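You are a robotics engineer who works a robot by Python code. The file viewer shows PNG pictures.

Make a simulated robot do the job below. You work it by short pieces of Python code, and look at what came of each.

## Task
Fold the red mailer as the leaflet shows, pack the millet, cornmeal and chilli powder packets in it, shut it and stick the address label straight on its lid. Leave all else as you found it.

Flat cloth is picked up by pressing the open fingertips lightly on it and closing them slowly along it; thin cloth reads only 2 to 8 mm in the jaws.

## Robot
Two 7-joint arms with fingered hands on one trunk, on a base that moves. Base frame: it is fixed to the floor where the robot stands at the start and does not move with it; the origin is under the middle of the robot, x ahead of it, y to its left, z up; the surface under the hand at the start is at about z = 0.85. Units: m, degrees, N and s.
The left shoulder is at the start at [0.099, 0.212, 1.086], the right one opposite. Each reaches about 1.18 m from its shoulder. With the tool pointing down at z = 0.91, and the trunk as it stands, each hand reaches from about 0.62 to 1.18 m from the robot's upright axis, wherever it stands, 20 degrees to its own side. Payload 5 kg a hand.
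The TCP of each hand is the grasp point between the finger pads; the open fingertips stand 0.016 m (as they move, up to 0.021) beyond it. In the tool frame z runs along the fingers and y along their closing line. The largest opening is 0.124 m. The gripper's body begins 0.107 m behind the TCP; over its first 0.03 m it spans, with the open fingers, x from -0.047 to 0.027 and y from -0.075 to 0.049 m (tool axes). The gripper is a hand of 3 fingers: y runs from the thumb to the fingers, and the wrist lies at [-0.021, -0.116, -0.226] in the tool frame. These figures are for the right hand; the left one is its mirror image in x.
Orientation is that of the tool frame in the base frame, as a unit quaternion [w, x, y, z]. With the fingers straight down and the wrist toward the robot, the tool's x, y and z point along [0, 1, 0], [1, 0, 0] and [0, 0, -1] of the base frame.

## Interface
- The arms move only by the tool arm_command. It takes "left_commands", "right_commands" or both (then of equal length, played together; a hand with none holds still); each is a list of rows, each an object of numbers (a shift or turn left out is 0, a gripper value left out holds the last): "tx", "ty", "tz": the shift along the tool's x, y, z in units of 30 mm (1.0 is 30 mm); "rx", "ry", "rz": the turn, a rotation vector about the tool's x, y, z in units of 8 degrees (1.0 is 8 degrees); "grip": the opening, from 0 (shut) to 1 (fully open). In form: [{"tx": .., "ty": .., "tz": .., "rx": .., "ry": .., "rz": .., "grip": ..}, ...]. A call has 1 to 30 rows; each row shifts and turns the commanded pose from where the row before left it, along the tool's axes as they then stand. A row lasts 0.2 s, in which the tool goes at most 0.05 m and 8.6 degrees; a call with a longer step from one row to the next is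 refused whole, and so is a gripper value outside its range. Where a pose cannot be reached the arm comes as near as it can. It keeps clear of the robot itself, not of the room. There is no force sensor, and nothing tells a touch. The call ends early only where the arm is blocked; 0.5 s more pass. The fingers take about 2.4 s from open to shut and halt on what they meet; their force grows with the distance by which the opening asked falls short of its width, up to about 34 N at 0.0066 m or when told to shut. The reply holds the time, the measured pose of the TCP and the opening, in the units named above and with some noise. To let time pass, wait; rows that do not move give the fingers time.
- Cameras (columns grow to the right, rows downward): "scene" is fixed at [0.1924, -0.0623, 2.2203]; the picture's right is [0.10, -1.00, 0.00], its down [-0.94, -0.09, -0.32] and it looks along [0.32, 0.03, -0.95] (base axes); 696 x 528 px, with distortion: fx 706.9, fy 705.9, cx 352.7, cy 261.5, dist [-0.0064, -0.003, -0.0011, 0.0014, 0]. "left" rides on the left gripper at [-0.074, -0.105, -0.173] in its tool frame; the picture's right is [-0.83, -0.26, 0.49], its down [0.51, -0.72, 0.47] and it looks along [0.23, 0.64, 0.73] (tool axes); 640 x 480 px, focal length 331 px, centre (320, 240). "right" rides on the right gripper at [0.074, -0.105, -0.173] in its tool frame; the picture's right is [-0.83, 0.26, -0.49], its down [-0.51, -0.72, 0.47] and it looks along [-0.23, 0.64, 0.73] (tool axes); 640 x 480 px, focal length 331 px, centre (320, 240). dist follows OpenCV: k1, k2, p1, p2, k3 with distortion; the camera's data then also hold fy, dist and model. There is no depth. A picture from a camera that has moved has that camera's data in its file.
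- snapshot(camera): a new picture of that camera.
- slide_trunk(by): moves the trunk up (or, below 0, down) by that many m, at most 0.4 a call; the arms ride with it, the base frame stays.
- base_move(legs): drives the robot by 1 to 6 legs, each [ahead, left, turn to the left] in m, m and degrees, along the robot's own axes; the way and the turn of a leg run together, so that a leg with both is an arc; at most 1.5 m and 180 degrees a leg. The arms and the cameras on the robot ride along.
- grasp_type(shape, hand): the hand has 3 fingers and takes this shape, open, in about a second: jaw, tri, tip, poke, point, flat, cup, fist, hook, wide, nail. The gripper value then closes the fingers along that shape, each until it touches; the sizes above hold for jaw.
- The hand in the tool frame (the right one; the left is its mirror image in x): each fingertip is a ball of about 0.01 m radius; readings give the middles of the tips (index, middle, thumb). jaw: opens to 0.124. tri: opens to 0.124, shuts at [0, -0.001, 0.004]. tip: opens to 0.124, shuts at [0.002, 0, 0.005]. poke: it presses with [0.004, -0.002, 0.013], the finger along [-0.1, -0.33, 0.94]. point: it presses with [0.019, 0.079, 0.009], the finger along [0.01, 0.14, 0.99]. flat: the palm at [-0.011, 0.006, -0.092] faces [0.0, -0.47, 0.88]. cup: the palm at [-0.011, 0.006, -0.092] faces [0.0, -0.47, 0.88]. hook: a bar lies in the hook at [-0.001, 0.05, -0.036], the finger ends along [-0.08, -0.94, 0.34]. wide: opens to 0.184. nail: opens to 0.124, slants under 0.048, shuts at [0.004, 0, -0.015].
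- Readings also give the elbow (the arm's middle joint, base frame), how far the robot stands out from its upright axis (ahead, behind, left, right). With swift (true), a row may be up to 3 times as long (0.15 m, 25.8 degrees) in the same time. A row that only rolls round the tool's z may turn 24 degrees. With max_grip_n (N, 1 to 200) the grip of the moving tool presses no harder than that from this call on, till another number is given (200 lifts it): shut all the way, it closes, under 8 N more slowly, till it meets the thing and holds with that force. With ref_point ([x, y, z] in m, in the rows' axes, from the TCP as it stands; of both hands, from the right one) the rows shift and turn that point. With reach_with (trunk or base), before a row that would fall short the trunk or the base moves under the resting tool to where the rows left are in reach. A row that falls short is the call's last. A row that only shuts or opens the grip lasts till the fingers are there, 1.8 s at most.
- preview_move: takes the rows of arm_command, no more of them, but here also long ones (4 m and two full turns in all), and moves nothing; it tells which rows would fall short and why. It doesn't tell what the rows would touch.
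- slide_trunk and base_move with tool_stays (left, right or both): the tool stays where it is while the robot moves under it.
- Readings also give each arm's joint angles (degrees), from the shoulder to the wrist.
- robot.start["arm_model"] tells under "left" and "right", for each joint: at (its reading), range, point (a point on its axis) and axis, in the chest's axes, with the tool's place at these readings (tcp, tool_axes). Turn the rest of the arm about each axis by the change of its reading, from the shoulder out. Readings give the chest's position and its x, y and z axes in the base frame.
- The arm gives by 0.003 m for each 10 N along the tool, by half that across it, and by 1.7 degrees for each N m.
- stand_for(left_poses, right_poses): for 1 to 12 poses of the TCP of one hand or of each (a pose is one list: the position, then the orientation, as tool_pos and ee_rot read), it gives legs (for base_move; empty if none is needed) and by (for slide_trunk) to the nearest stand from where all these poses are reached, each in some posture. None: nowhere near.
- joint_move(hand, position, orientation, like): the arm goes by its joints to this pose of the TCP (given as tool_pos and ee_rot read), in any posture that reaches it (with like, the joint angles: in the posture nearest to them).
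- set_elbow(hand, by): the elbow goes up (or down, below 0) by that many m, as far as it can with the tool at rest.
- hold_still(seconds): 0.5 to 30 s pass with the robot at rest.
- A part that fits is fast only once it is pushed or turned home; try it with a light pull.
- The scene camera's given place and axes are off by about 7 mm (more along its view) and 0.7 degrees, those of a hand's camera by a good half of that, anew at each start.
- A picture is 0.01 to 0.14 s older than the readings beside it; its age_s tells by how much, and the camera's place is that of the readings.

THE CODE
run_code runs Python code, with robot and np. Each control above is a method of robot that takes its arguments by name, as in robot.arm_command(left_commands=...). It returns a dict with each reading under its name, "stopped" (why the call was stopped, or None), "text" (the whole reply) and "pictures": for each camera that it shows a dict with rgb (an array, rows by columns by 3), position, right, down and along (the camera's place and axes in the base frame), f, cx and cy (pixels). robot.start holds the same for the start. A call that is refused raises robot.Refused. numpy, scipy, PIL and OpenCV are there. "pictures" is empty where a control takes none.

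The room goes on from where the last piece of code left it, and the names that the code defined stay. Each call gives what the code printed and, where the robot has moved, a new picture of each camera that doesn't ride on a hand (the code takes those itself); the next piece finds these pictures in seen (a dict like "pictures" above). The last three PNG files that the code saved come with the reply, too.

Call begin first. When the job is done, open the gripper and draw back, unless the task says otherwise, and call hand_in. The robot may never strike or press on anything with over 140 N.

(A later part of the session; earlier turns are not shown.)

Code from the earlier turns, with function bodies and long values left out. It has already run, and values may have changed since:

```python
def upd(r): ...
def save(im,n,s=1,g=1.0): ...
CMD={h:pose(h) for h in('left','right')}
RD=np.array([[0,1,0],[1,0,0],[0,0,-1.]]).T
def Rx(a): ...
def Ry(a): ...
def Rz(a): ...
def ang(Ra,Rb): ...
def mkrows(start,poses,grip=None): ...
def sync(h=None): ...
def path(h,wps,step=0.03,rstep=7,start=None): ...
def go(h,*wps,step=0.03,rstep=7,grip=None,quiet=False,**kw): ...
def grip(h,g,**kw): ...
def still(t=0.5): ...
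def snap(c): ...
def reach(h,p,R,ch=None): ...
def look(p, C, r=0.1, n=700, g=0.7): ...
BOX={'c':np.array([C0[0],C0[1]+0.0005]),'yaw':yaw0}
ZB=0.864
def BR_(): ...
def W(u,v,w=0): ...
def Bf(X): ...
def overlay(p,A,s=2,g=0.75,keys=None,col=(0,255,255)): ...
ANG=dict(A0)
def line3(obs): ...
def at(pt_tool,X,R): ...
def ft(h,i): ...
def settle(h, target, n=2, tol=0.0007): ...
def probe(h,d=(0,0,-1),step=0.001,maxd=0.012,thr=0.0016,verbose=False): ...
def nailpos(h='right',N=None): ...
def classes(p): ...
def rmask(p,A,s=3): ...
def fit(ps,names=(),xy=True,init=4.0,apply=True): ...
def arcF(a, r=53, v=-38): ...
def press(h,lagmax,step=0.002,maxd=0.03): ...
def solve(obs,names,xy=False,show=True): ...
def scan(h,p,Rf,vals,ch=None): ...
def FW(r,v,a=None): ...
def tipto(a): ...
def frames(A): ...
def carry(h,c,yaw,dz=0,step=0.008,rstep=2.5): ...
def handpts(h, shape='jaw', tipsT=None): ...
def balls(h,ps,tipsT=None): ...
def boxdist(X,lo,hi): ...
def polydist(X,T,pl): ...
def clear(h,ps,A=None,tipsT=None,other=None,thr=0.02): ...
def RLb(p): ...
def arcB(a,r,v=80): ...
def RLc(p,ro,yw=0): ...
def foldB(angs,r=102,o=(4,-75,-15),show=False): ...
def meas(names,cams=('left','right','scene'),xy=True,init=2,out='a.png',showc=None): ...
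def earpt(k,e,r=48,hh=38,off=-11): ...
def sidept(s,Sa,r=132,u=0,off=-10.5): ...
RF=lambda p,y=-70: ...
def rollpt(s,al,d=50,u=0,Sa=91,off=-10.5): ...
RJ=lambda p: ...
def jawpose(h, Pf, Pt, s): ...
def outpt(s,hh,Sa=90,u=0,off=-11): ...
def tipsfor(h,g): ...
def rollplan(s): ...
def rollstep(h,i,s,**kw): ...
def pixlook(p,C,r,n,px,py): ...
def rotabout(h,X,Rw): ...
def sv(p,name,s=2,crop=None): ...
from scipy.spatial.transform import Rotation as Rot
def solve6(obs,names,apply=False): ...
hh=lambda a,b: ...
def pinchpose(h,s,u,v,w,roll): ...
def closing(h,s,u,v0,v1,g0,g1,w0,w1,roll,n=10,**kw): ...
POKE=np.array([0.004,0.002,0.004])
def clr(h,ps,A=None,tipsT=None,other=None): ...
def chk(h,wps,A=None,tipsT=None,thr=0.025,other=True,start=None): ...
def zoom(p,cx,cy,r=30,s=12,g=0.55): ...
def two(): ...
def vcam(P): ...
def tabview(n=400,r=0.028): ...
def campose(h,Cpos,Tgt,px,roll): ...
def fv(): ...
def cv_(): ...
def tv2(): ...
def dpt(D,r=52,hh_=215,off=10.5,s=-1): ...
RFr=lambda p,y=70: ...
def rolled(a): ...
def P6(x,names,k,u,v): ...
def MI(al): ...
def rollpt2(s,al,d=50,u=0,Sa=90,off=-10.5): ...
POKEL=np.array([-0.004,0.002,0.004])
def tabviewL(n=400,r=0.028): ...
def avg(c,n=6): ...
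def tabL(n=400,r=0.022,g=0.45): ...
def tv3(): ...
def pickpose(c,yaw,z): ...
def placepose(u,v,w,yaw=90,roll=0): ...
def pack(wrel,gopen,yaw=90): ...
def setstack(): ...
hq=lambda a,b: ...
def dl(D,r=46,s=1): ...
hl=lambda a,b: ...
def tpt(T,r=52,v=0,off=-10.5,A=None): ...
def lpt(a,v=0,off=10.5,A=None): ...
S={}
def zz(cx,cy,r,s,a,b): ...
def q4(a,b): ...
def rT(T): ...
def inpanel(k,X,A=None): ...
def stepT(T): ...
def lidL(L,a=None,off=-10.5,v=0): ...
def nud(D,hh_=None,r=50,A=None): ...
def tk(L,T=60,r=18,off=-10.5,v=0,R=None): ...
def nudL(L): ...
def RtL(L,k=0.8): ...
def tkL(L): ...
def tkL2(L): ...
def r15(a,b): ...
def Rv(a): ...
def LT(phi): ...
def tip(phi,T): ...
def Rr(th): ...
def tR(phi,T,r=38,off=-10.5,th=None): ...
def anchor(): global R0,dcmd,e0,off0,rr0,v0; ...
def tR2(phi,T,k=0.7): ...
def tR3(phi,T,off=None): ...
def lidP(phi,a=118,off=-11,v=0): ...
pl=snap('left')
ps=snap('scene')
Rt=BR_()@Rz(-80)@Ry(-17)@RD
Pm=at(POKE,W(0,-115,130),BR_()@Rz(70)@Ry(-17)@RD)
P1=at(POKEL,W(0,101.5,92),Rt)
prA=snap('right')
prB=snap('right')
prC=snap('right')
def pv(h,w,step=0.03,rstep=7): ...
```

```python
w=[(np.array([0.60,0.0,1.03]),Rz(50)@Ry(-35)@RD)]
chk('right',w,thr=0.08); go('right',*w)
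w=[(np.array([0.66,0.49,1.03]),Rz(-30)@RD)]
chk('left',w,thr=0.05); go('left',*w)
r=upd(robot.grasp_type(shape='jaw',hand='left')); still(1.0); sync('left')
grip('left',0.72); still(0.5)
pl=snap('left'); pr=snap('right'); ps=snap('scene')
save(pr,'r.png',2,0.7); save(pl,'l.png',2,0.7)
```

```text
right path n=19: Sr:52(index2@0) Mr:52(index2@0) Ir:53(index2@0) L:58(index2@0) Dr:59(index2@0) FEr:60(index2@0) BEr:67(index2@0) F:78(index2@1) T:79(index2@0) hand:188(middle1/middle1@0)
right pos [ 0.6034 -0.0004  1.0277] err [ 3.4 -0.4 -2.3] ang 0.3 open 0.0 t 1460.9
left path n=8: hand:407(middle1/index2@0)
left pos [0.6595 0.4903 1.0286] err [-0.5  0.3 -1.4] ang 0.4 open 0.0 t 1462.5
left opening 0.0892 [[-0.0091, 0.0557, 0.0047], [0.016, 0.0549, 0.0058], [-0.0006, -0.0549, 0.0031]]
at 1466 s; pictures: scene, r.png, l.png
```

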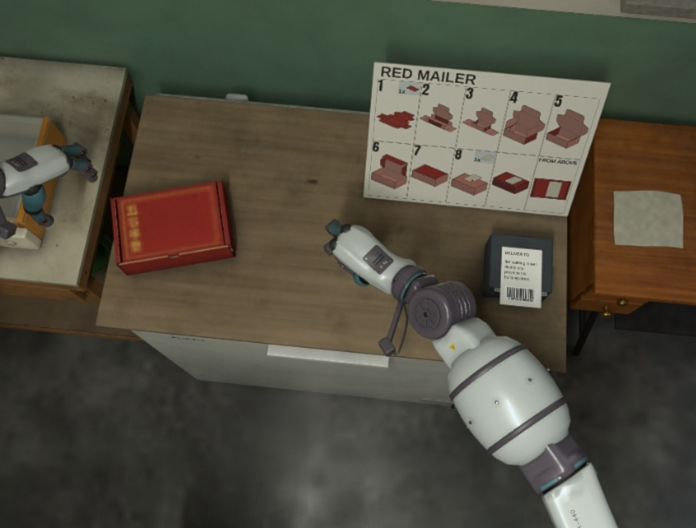

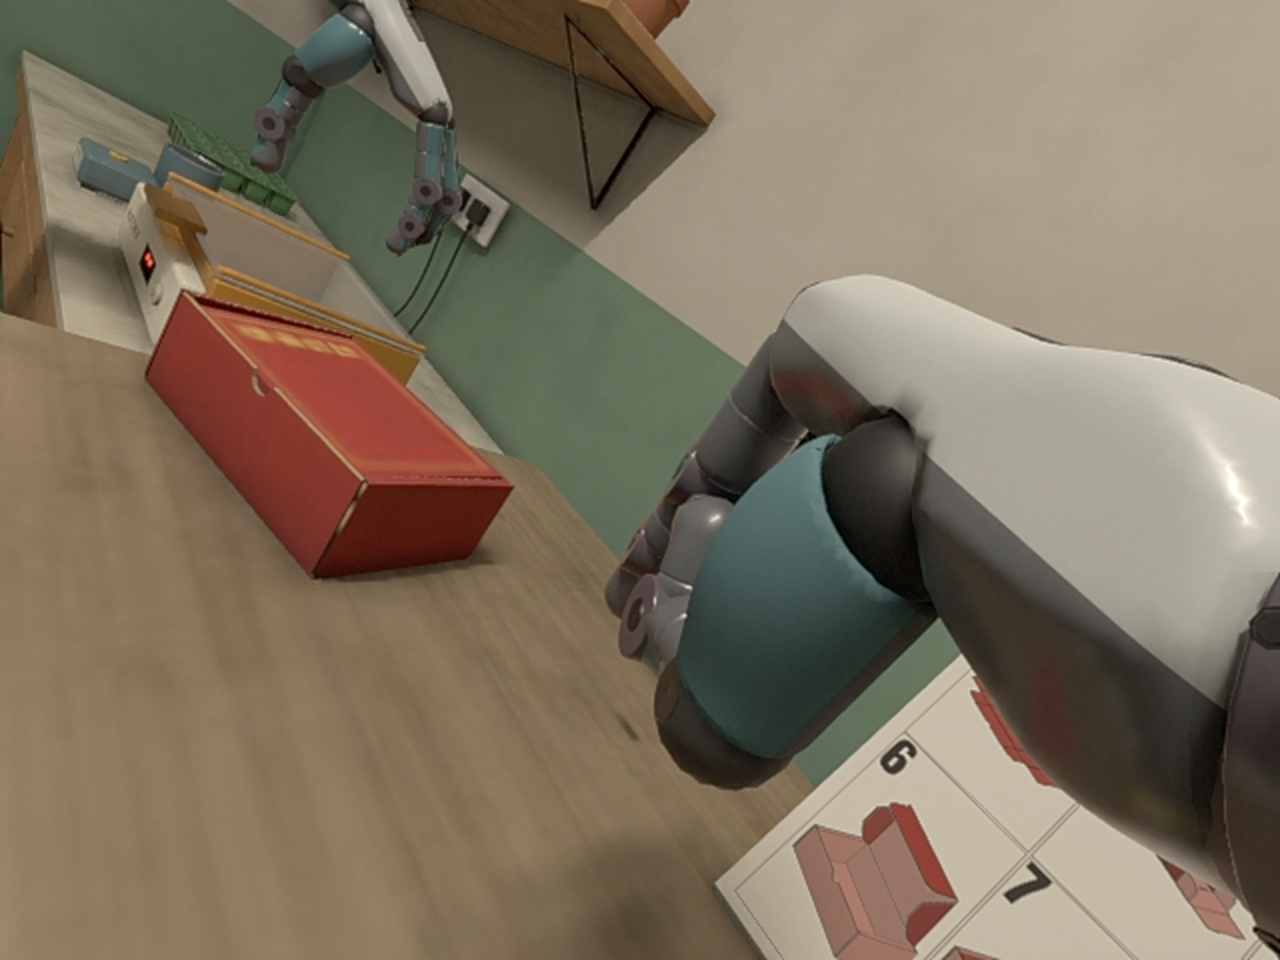

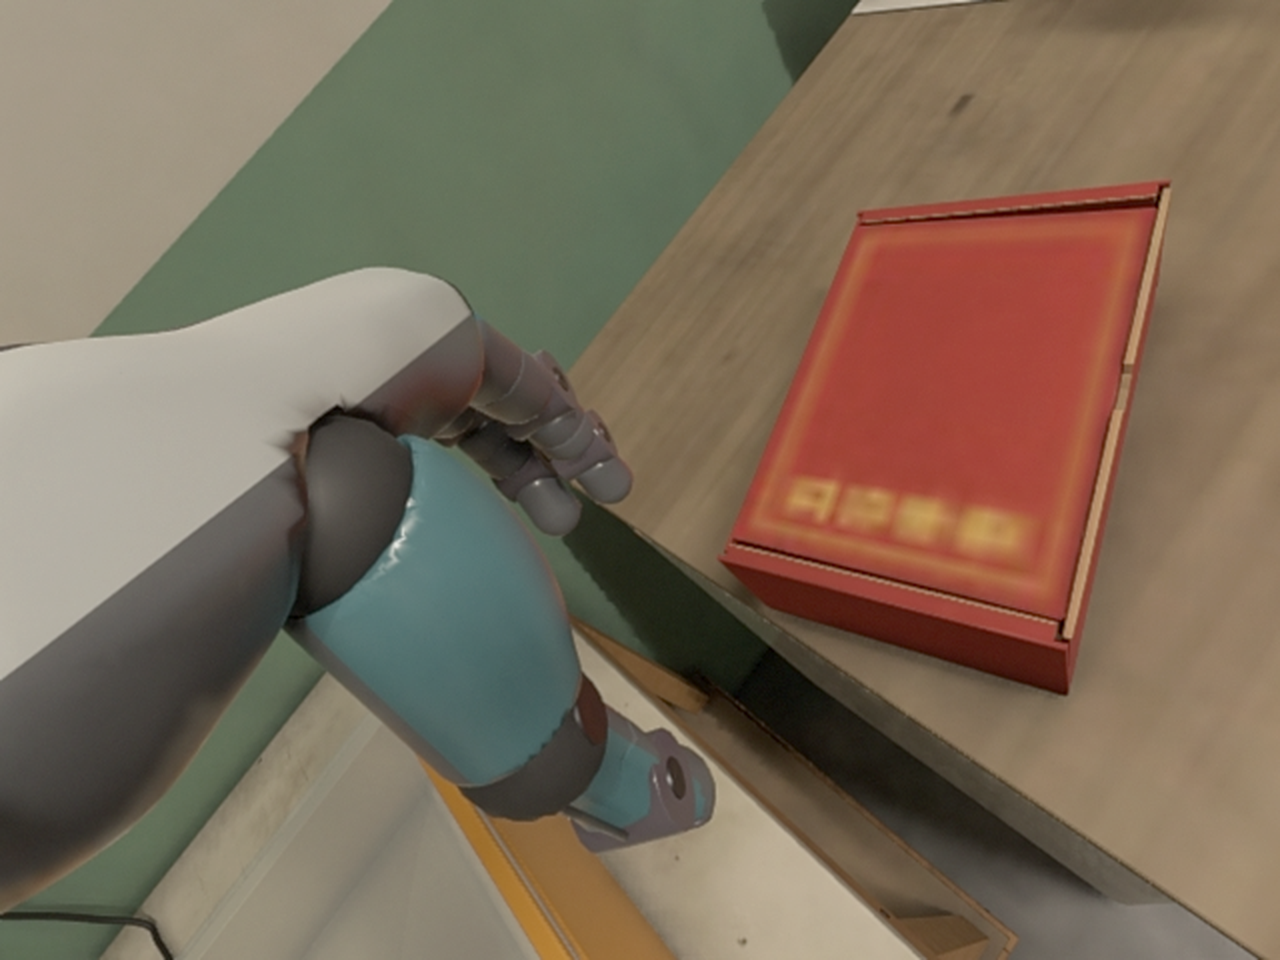

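```python
obs=[(pl,'Sl',(70,179,-1.2),hh(720,560)),(pl,'Sl',(-70,179,-1.2),hh(1070,649)),(pl,'Sl',(-70,107,-1.2),hh(1067,695)),(pl,'Sr',(70,-179,-1.2),hh(858,212)),(pl,'Sr',(-70,-179,-1.2),hh(1170,182)),
(pr,'Sr',(-70,-179,-1.2),hh(367,485)),(pr,'Sr',(-70,-107,-1.2),hh(314,578)),(pr,'Sr',(70,-107,-1.2),hh(467,559)),(pr,'Sr',(70,-179,-1.2),hh(515,486)),(pr,'Sl',(-70,179,-1.2),hh(183,292))]
ANG['Sl']=ANG['Sr']=90
solve(obs,['P'],xy=True); ANG['P']=0
IT=np.array([-0.005,0,0.004])
def pushpose(c,yaw,gap=0,w=24):
    R=Rz(yaw+4.2)@Rx(-12)@RD
    X=np.array([c[0],c[1],ZB+w/1000])+Rz(yaw)@np.array([0,(118.7+gap)/1000,0])
    return at(IT,X,R)
c0=BOX['c'].copy(); y0=BOX['yaw']
wl=[pushpose(c0,y0,30,120),pushpose(c0,y0,15,24)]
chk('left',wl,thr=0.04)
c1=np.array([0.665,0.17])
wp=[pushpose(c0+(c1-c0)*s,y0*max(0,1-s/0.7)) for s in np.linspace(0,1,8)]
print(clear('left',wp[0],thr=0.04))
pv('left',wl+wp)
```

```text
{'P': 0.1} [0.6632 0.3234] 15.3 res [-0.4 -0.8 -0.9 -0.   1.3  1.2 -0.1  0.   0.1 -0.4  0.7 -0.7 -0.2  1.2  0.9 -0.3  0.1 -0.4  0.1 -1. ]
left path n=20: board:12(thumb2@19) Sl:14(thumb2@19) FEl:16(thumb2@19) BEl:18(index2@19) F:21(thumb2@19) Ml:21(thumb2@15) Il:21(thumb2@19) B:22(index2@19) base:23(thumb2@19) Dl:26(thumb2@19) T:31(thumb2@19) L:33(thumb2@16) hand:354(cam/index2@19)
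Sl:-1(thumb2) FEl:1(thumb2) BEl:3(index2) Il:6(thumb2) Ml:7(thumb2) F:8(thumb2) B:10(index2) board:12(thumb2) Dl:13(thumb2) base:14(thumb2) T:16(thumb2) L:18(thumb2)
every row is in reach
at 1466 s; pictures: scene
```

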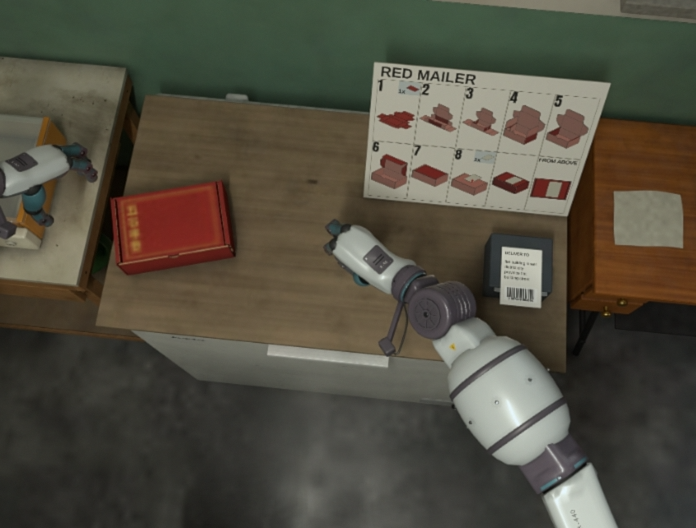

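```python
go('left',*wl,step=0.02); settle('left',wl[-1])
go('left',*wp,step=0.006)
go('left',pushpose(c1,0,20,24),pushpose(c1,0,40,150),step=0.015)
still(0.5)
BOX['c']=c1.copy(); BOX['yaw']=0.
pl=snap('left'); pr=snap('right')
save(overlay(pl,ANG,2,keys=['L','F','Sr','Sl']),'l.png'); save(overlay(pr,ANG,2,keys=['L','F','Sr','Sl']),'r.png')
```

```text
left pos [0.626  0.4577 0.8913] err [-0.2 -0.1  0.4] ang 0.6 open 0.0893 t 1469.3
left pos [0.6611 0.298  0.8898] err [-3.5  3.6 -1.1] ang 0.2 open 0.0787 t 1478.6
left pos [0.6619 0.3367 1.0166] err [-2.7  2.3 -0.3] ang 0.2 open 0.0917 t 1481.2
at 1482 s; pictures: scene, l.png, r.png
```

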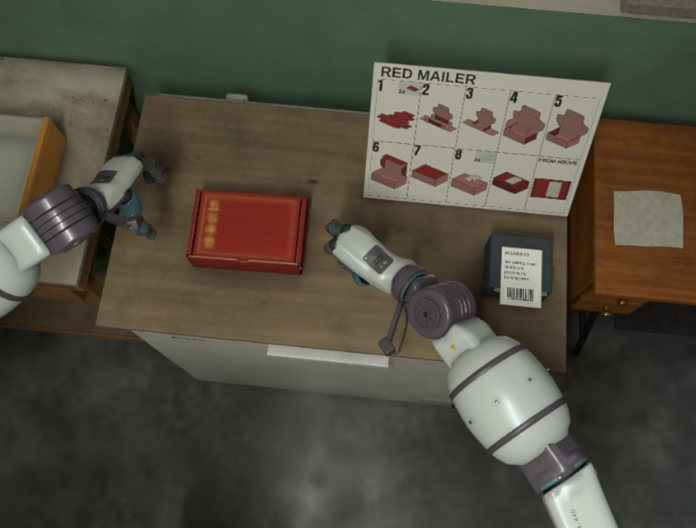

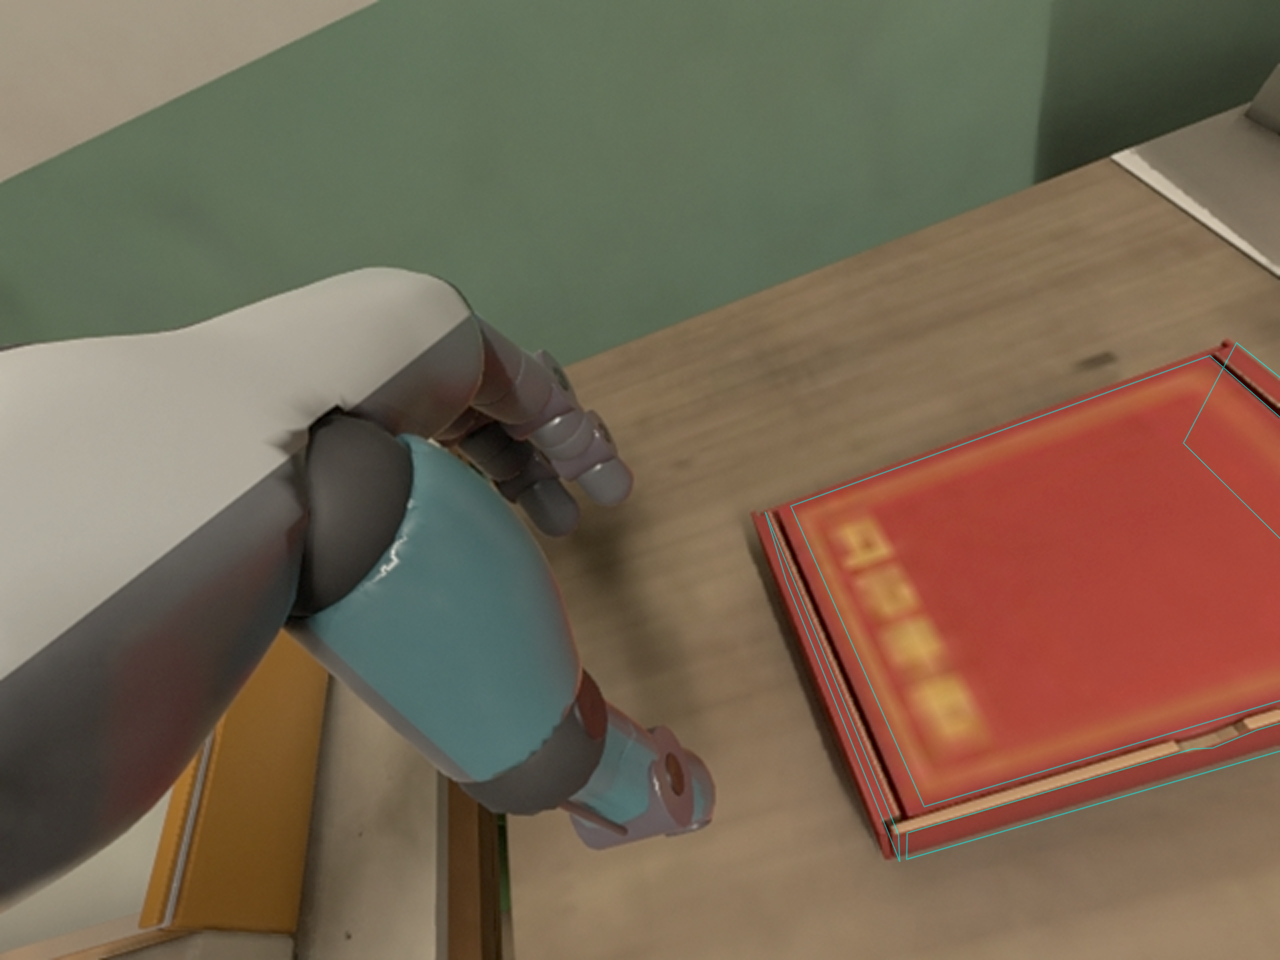

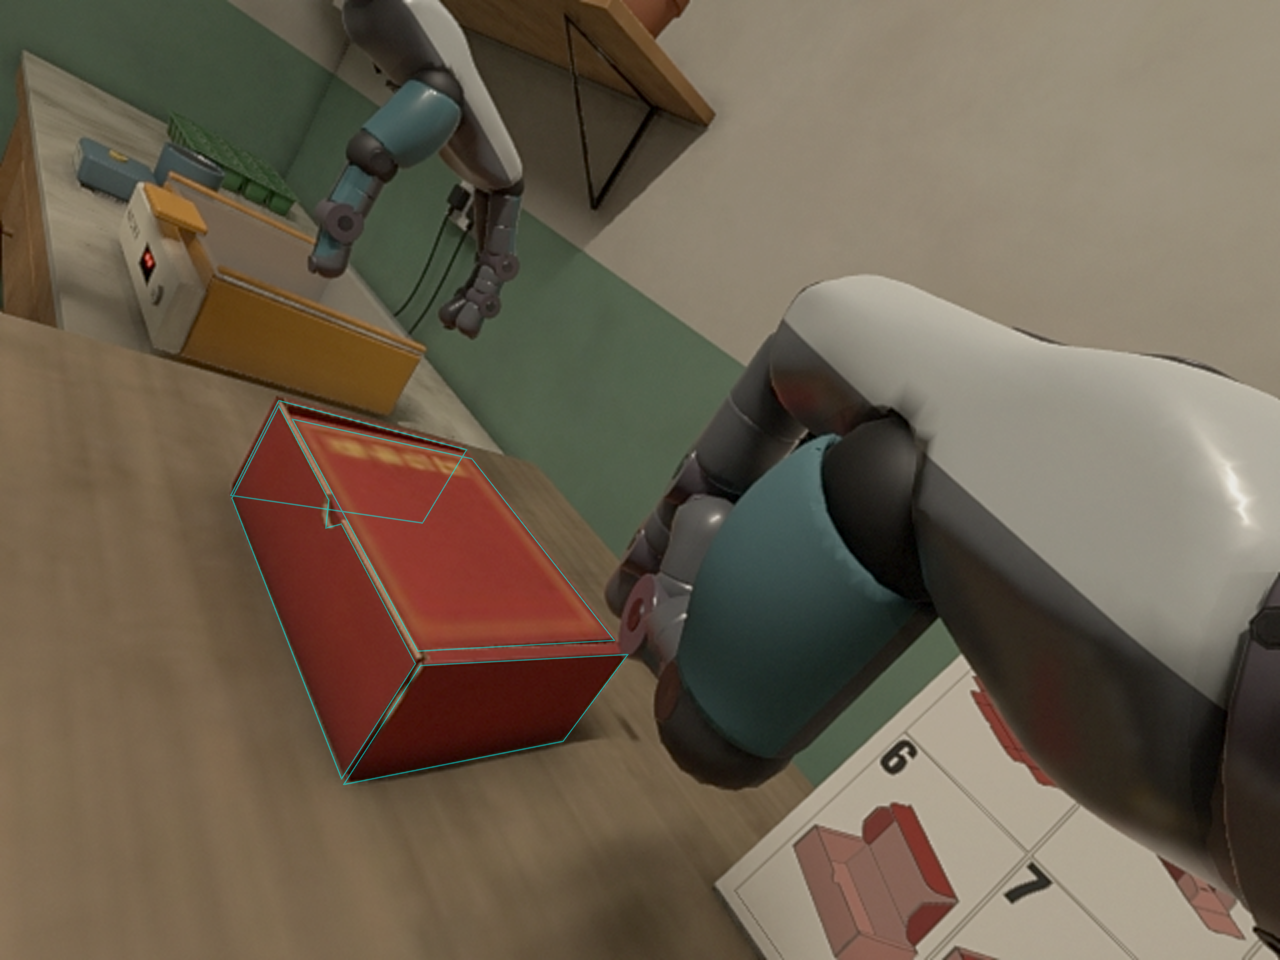

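```python
obs=[(pl,'Sl',(70,179,-1.2),hh(752,514)),(pl,'Sl',(-70,107,-1.2),hh(886,858)),(pl,'Sr',(70,-179,-1.2),hh(1232,340)),(pl,'F',(-139.5,10,0),hh(1178,746)),(pl,'F',(-139.5,-10,0),hh(1243,724)),
(pr,'Sr',(-70,-179,-1.2),hh(422,666)),(pr,'Sr',(-70,-107,-1.2),hh(348,782)),(pr,'Sr',(70,-107,-1.2),hh(565,741)),(pr,'Sr',(70,-179,-1.2),hh(627,655)),(pr,'Sl',(-70,179,-1.2),hh(278,399))]
solve(obs,['P'],xy=True); ANG['P']=0
uhat=BR_()[:,0]; vhat=BR_()[:,1]
grip('left',0.15); r=upd(robot.grasp_type(shape='poke',hand='left')); still(1.5); sync('left'); print(S['last']['left_fingertips'])
Rt=BR_()@Rz(-75)@Ry(-17)@RD
wl=[at(POKEL,W(0,125,140),Rt),at(POKEL,W(0,104.5,95),Rt)]
chk('left',wl,thr=0.03); go('left',*wl,step=0.02); settle('left',wl[-1])
# right camera close in front of the left roll
best=[]
for roll in range(-180,180,15):
    P=campose('right',W(-175,75,100),W(-65,104,72),(230,240),roll)
    q,e,m=reach('right',*P); c=clr('right',P,other=(CMD['left'],)); k=min(c,key=lambda k:c[k][0])
    best.append((roll,float(e),float(m),k,round(c[k][0]*1000),round(ang(P[1],CMD['right'][1]))))
for b in best:
    if b[1]<0.002 and b[4]>10: print(b)
```

```text
{'P': 0.0} [0.667  0.1725] -0.0 res [ 2.  -1.5  1.2 -0.  -1.2  0.3  0.8 -0.7  0.   0.9  0.4 -1.8 -1.  -0.3 -0.8 -0.9  0.6 -1.4  1.1 -0.6]
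left opening 0.0172 [[-0.0092, 0.0187, 0.005], [0.0154, 0.0177, 0.0058], [-0.0005, -0.0187, 0.003]]
[[-0.0048, 0.0008, 0.0043], [0.0132, -0.0035, -0.0579], [-0.0078, -0.005, -0.0507]]
left path n=21: Il:12(index2@20) Ml:12(index2@20) Sl:13(index2@20) L:17(index2@20) Dl:18(index2@20) FEl:29(index2@20) BEl:30(index2@20) hand:249(middle1/index2@20)
left pos [0.668  0.2814 0.9631] err [-2.2  0.4  0.9] ang 0.6 open 0.0 t 1490.8
(0, 0.0002, 40.4, 'hand', 19, 133)
at 1492 s; pictures: scene
```

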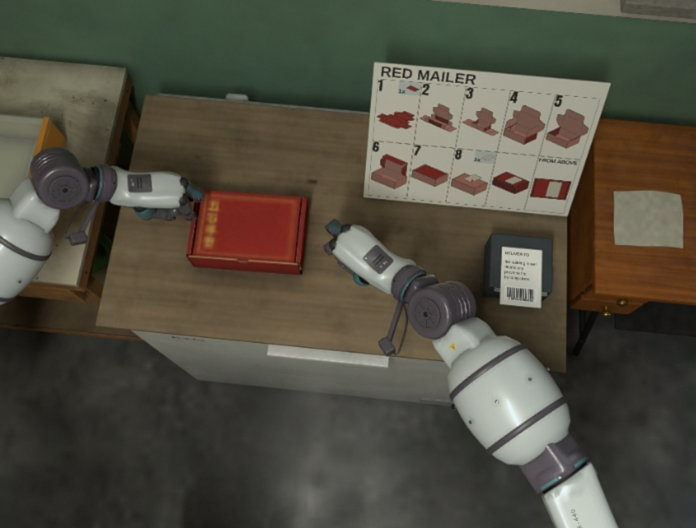

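```python
best=[]
for C in ((-200,95,110),(-190,60,110),(-220,104,120)):
  for px in ((80,200),(120,100),(100,350),(250,80),(420,60)):
    for roll in range(-180,180,15):
        P=campose('right',W(*C),W(-50,104,72),px,roll)
        a=ang(P[1],CMD['right'][1])
        if a>100: continue
        c=clr('right',P,other=(CMD['left'],)); k=min(c,key=lambda k:c[k][0])
        if c[k][0]<0.025: continue
        q,e,m=reach('right',*P)
        if e<0.002: best.append((round(a),C,px,roll,float(m),k,round(c[k][0]*1000),Bf(P[0]).round().tolist()))
for b in sorted(best)[:14]: print(b)
```

```text
(55, (-190, 60, 110), (80, 200), 105, 28.9, 'F', 32, [24.0, 1.0, 142.0])
(57, (-200, 95, 110), (100, 350), 90, 28.1, 'hand', 27, [10.0, 35.0, 162.0])
(59, (-220, 104, 120), (100, 350), 90, 24.9, 'hand', 42, [-14.0, 27.0, 163.0])
(64, (-220, 104, 120), (100, 350), 105, 24.3, 'F', 40, [-20.0, 4.0, 141.0])
(65, (-200, 95, 110), (80, 200), 105, 20.1, 'F', 36, [-10.0, -23.0, 128.0])
(67, (-200, 95, 110), (80, 200), 90, 24.3, 'hand', 34, [-3.0, -2.0, 158.0])
(68, (-220, 104, 120), (80, 200), 105, 12.7, 'L', 49, [-38.0, -26.0, 130.0])
(69, (-220, 104, 120), (80, 200), 90, 17.0, 'hand', 52, [-29.0, -7.0, 161.0])
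(71, (-220, 104, 120), (100, 350), 120, 23.3, 'F', 34, [-28.0, -12.0, 114.0])
(71, (-200, 95, 110), (120, 100), 105, 13.5, 'L', 39, [-20.0, -39.0, 122.0])
(73, (-220, 104, 120), (80, 200), 75, 21.7, 'hand', 30, [-22.0, 21.0, 185.0])
(74, (-220, 104, 120), (120, 100), 105, 8.3, 'L', 44, [-49.0, -41.0, 127.0])
(78, (-220, 104, 120), (120, 100), 90, 9.0, 'hand', 38, [-39.0, -22.0, 161.0])
(85, (-220, 104, 120), (120, 100), 75, 11.6, 'hand', 28, [-31.0, 5.0, 190.0])
at 1492 s; pictures: none, as the robot has not moved
```

```python
P=campose('right',W(-200,95,110),W(-50,104,72),(80,200),100)
w=[(W(-30,-90,175),Rot.from_rotvec(0.6*Rot.from_matrix(P[1]@CMD['right'][1].T).as_rotvec()).as_matrix()@CMD['right'][1]),P]
if chk('right',w,thr=0.05)>0.02 and pv('right',w):
    go('right',*w,step=0.02); still(0.7)
    pr=snap('right')
    save(look(pr,W(-45,100,75),0.035,1000,0.6),'a.png'); save(overlay(pr,ANG,2,keys=['L','F','Sr','Sl','Ml']),'r.png')
```

```text
right path n=16: F:41(thumb1@15) T:46(thumb1@15) L:46(thumb1@15) hand:48(palm/palm@15)
right hand would fall short: row 6, 7, 8, 9, 10 (row 6: joint 5, 7 at its end (1 is at the shoulder); short by 0.004 m and 2.0 degrees; another posture of the arm reaches the last pose; with reach_with the robot looks for a place from which the rows are in rea
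at 1492 s; pictures: scene
```

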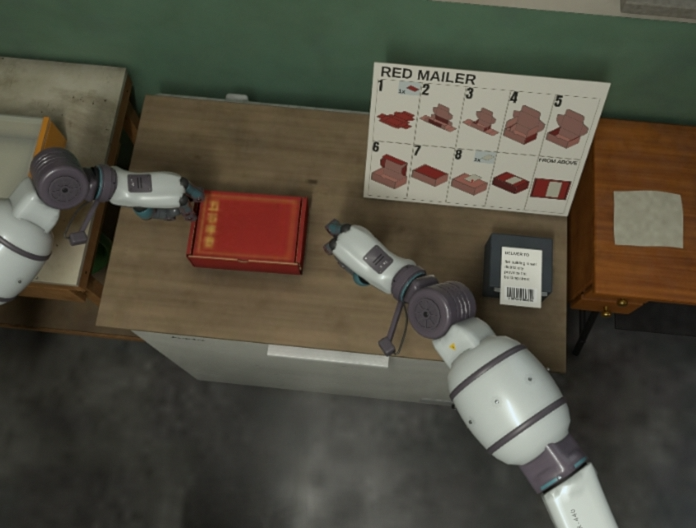

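```python
print(S['last']['right_joint angles'])
cands={'a':[(W(-60,-150,175),Rz(40)@Ry(-60)@RD@Rz(-50)),(W(-60,-80,175),Rz(10)@Ry(-75)@RD@Rz(-70)),P],
'b':[(W(-60,-150,175),Rz(50)@Ry(-65)@RD),(W(-60,-80,175),Rz(20)@Ry(-80)@RD@Rz(-60)),P],
'c':[(W(-30,-60,175),Rz(55)@Ry(-55)@RD@Rz(-40)),P]}
for k,w in cands.items():
    print(k); chk('right',w,thr=0.04); pv('right',w)
print((P[1]).round(2))
```

```text
[155.2, 66.7, -118.6, 107.8, -37.4, 18.2, 135.1]
a
right path n=31: hand:48(palm/palm@30)
every row is in reach
b
right path n=33: hand:48(palm/palm@32)
every row is in reach
c
right path n=28: hand:48(palm/palm@27)
every row is in reach
[[ 0.19  0.62  0.77]
 [ 0.87  0.25 -0.42]
 [-0.45  0.75 -0.49]]
at 1492 s; pictures: scene
```

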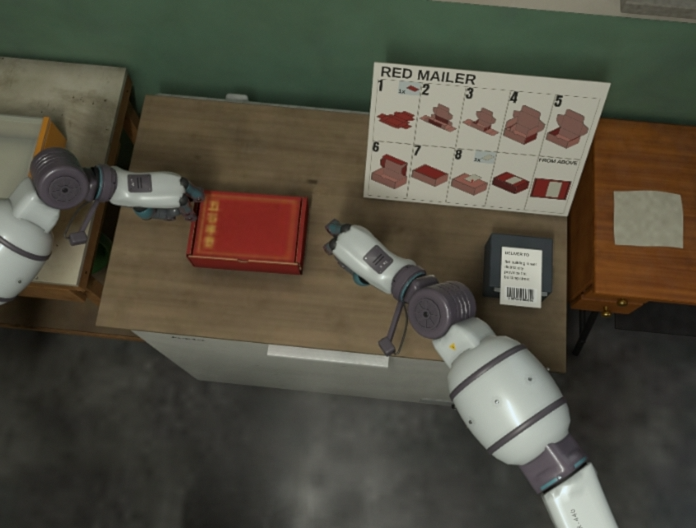

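```python
go('right',*cands['a'],step=0.025); still(0.7)
pr=snap('right')
save(look(pr,W(-45,100,75),0.035,1000,0.6),'a.png'); save(overlay(pr,ANG,2,keys=['L','F','Sr','Sl','Ml']),'r.png')
```

```text
right pos [0.6591 0.1531 1.0018] err [-0.4 -2.5 -0.7] ang 0.2 open 0.0 t 1498.0
at 1499 s; pictures: scene, a.png, r.png
```

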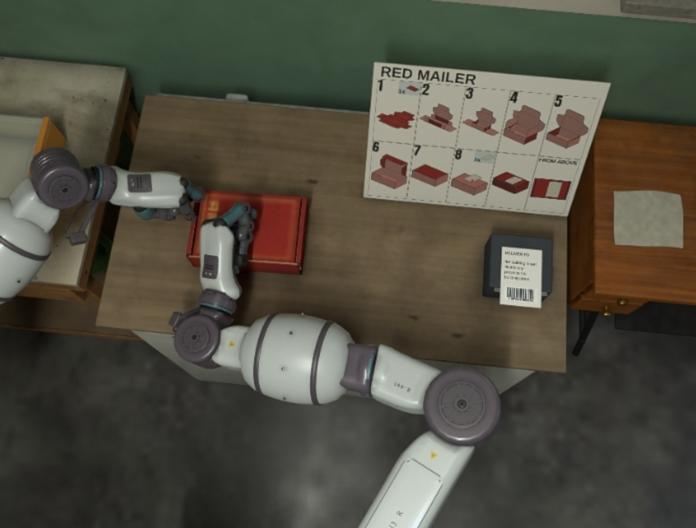

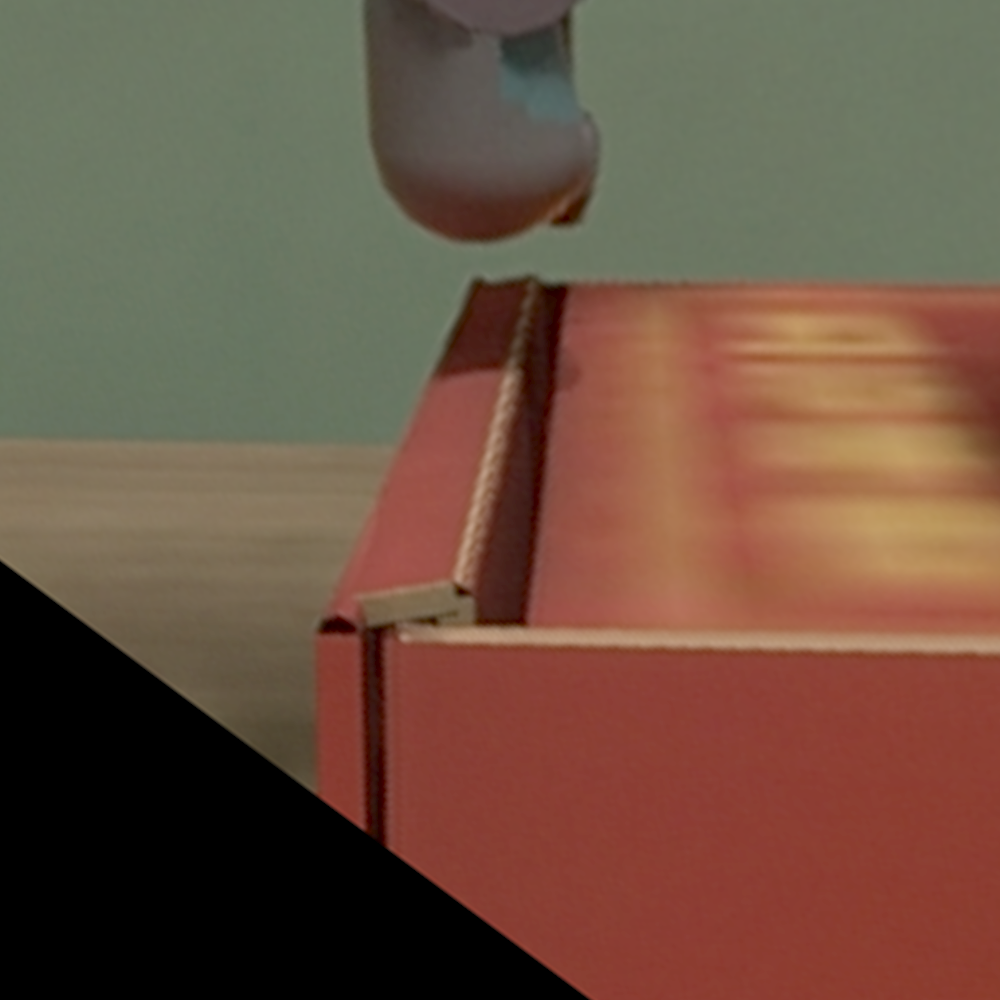

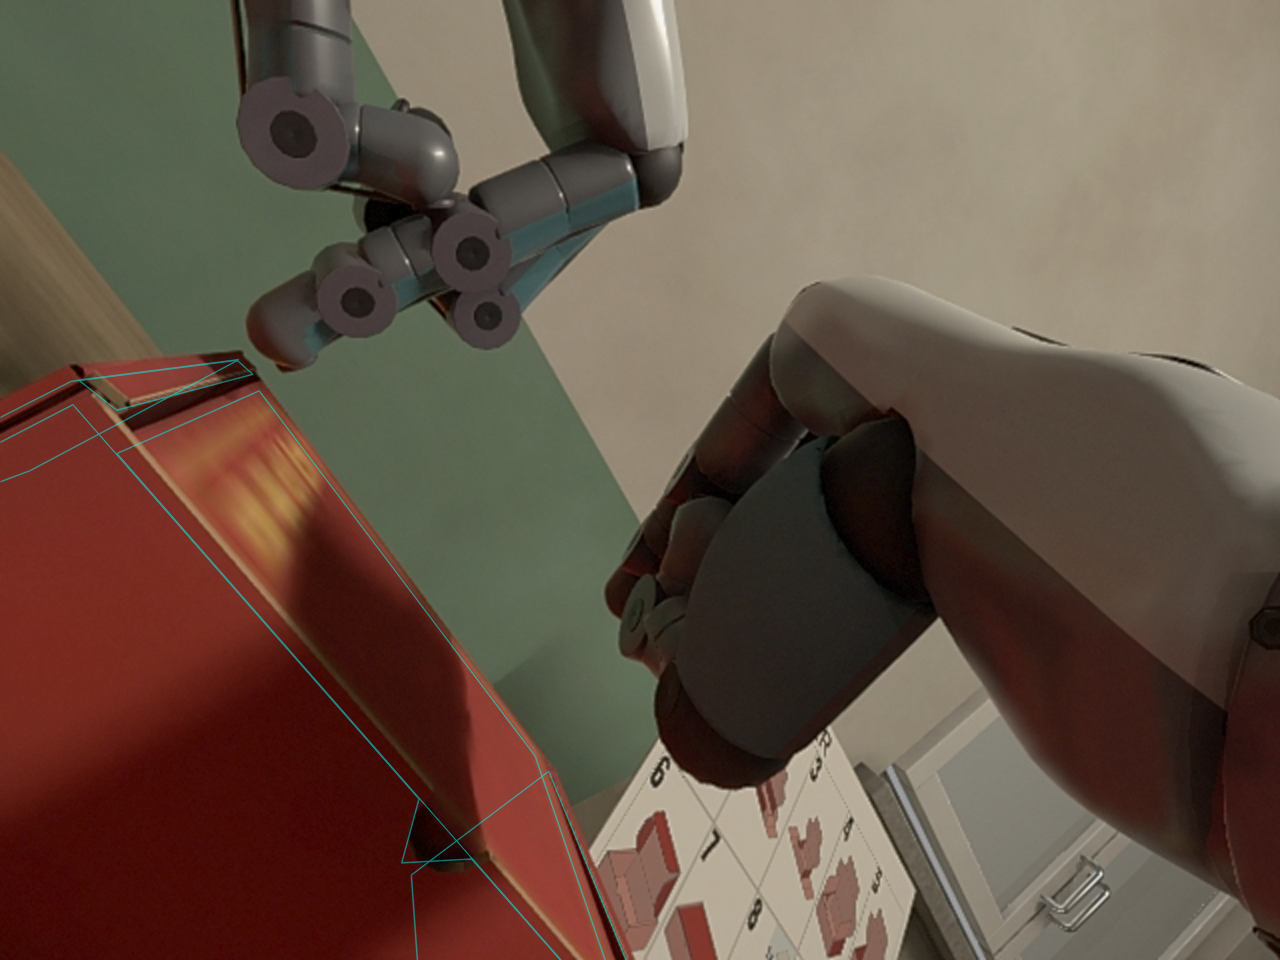

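```python
ims=[look(pr,W(-45,100,75),0.02,500,0.6)]
go('left',at(POKEL,W(0,104.5,86),Rt),step=0.003,quiet=True)
for k in range(3):
    press('left',0.005,step=0.002,maxd=0.012); still(0.5)
    ims.append(look(snap('right'),W(-45,100,75),0.02,500,0.6))
go('left',at(POKEL,W(0,104.5,95),Rt),step=0.003,tolp=0.02); still(1.0)
ims.append(look(snap('right'),W(-45,100,75),0.02,500,0.6)); ims.append(ims[0]*0)
save(np.vstack([np.hstack(ims[:3]),np.hstack(ims[3:])]),'a.png')
```

```text
left lags [0.9, 1.1, 3.0, 4.1, 6.3] ang 0.3 tips [[0.7, 105.9, 79.7], [10.9, 132.5, 137.7], [-10.7, 125.3, 130.3]]
left lags [1.0, 4.0, 5.0, 7.7] ang 0.7 tips [[0.2, 108.4, 78.9], [12.7, 130.9, 137.3], [-8.8, 123.7, 129.7]]
left lags [2.1, 3.8, 5.5] ang 0.6 tips [[-2.9, 114.7, 78.8], [11.9, 130.5, 135.8], [-9.6, 123.4, 128.3]]
left pos [0.6726 0.2809 0.9615] err [ 2.4 -0.1 -0.7] ang 0.2 open 0.0 t 1511.4
at 1512 s; pictures: scene, a.png
```

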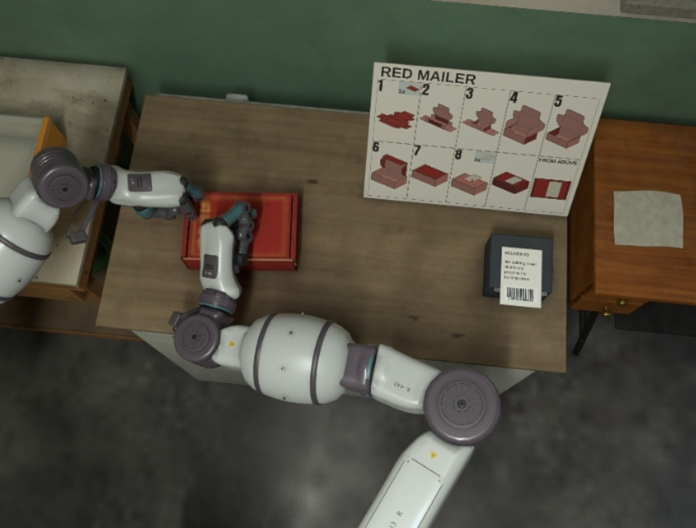

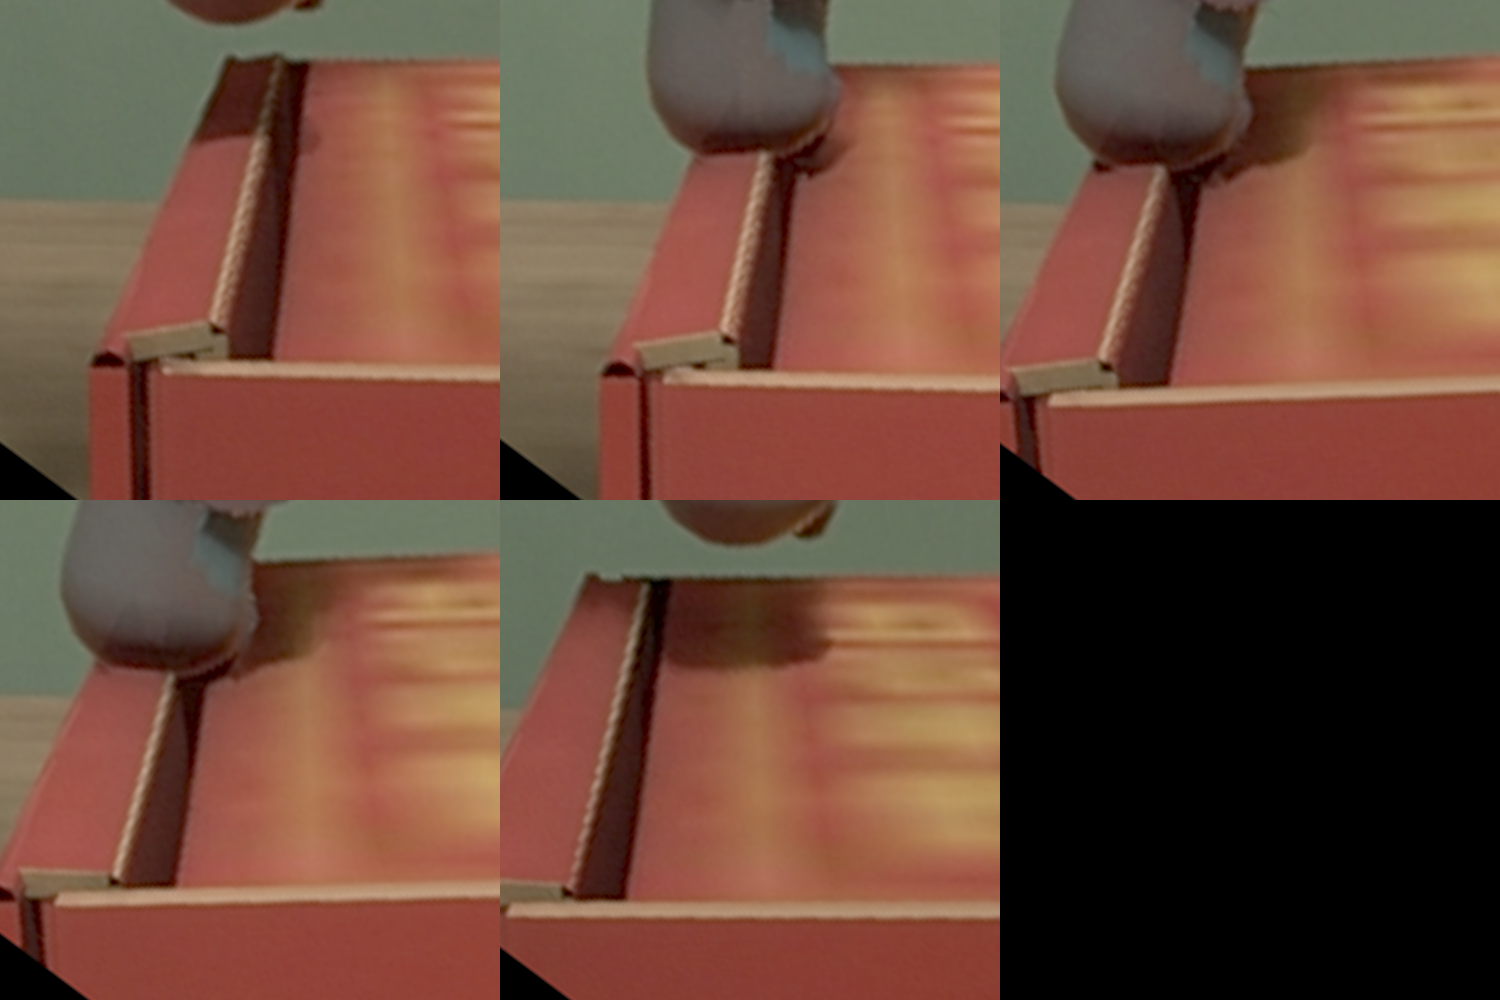

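```python
go('left',at(POKEL,W(0,135,150),Rt),step=0.02); still(0.7); print(S['last']['left_fingertips'])
pr=snap('right'); pl=snap('left')
save(look(pr,W(-45,110,70),0.035,1000,0.6),'a.png'); save(pr,'r.png',2,0.7); save(pl,'l.png',2,0.7)
```

```text
left pos [0.6703 0.313  1.0133] err [ 0.1  1.5 -3.9] ang 0.2 open 0.0 t 1513.7
[[-0.0049, 0.0008, 0.0036], [0.0132, -0.0035, -0.0579], [-0.0081, -0.0039, -0.0496]]
at 1514 s; pictures: scene, a.png, r.png, l.png
```

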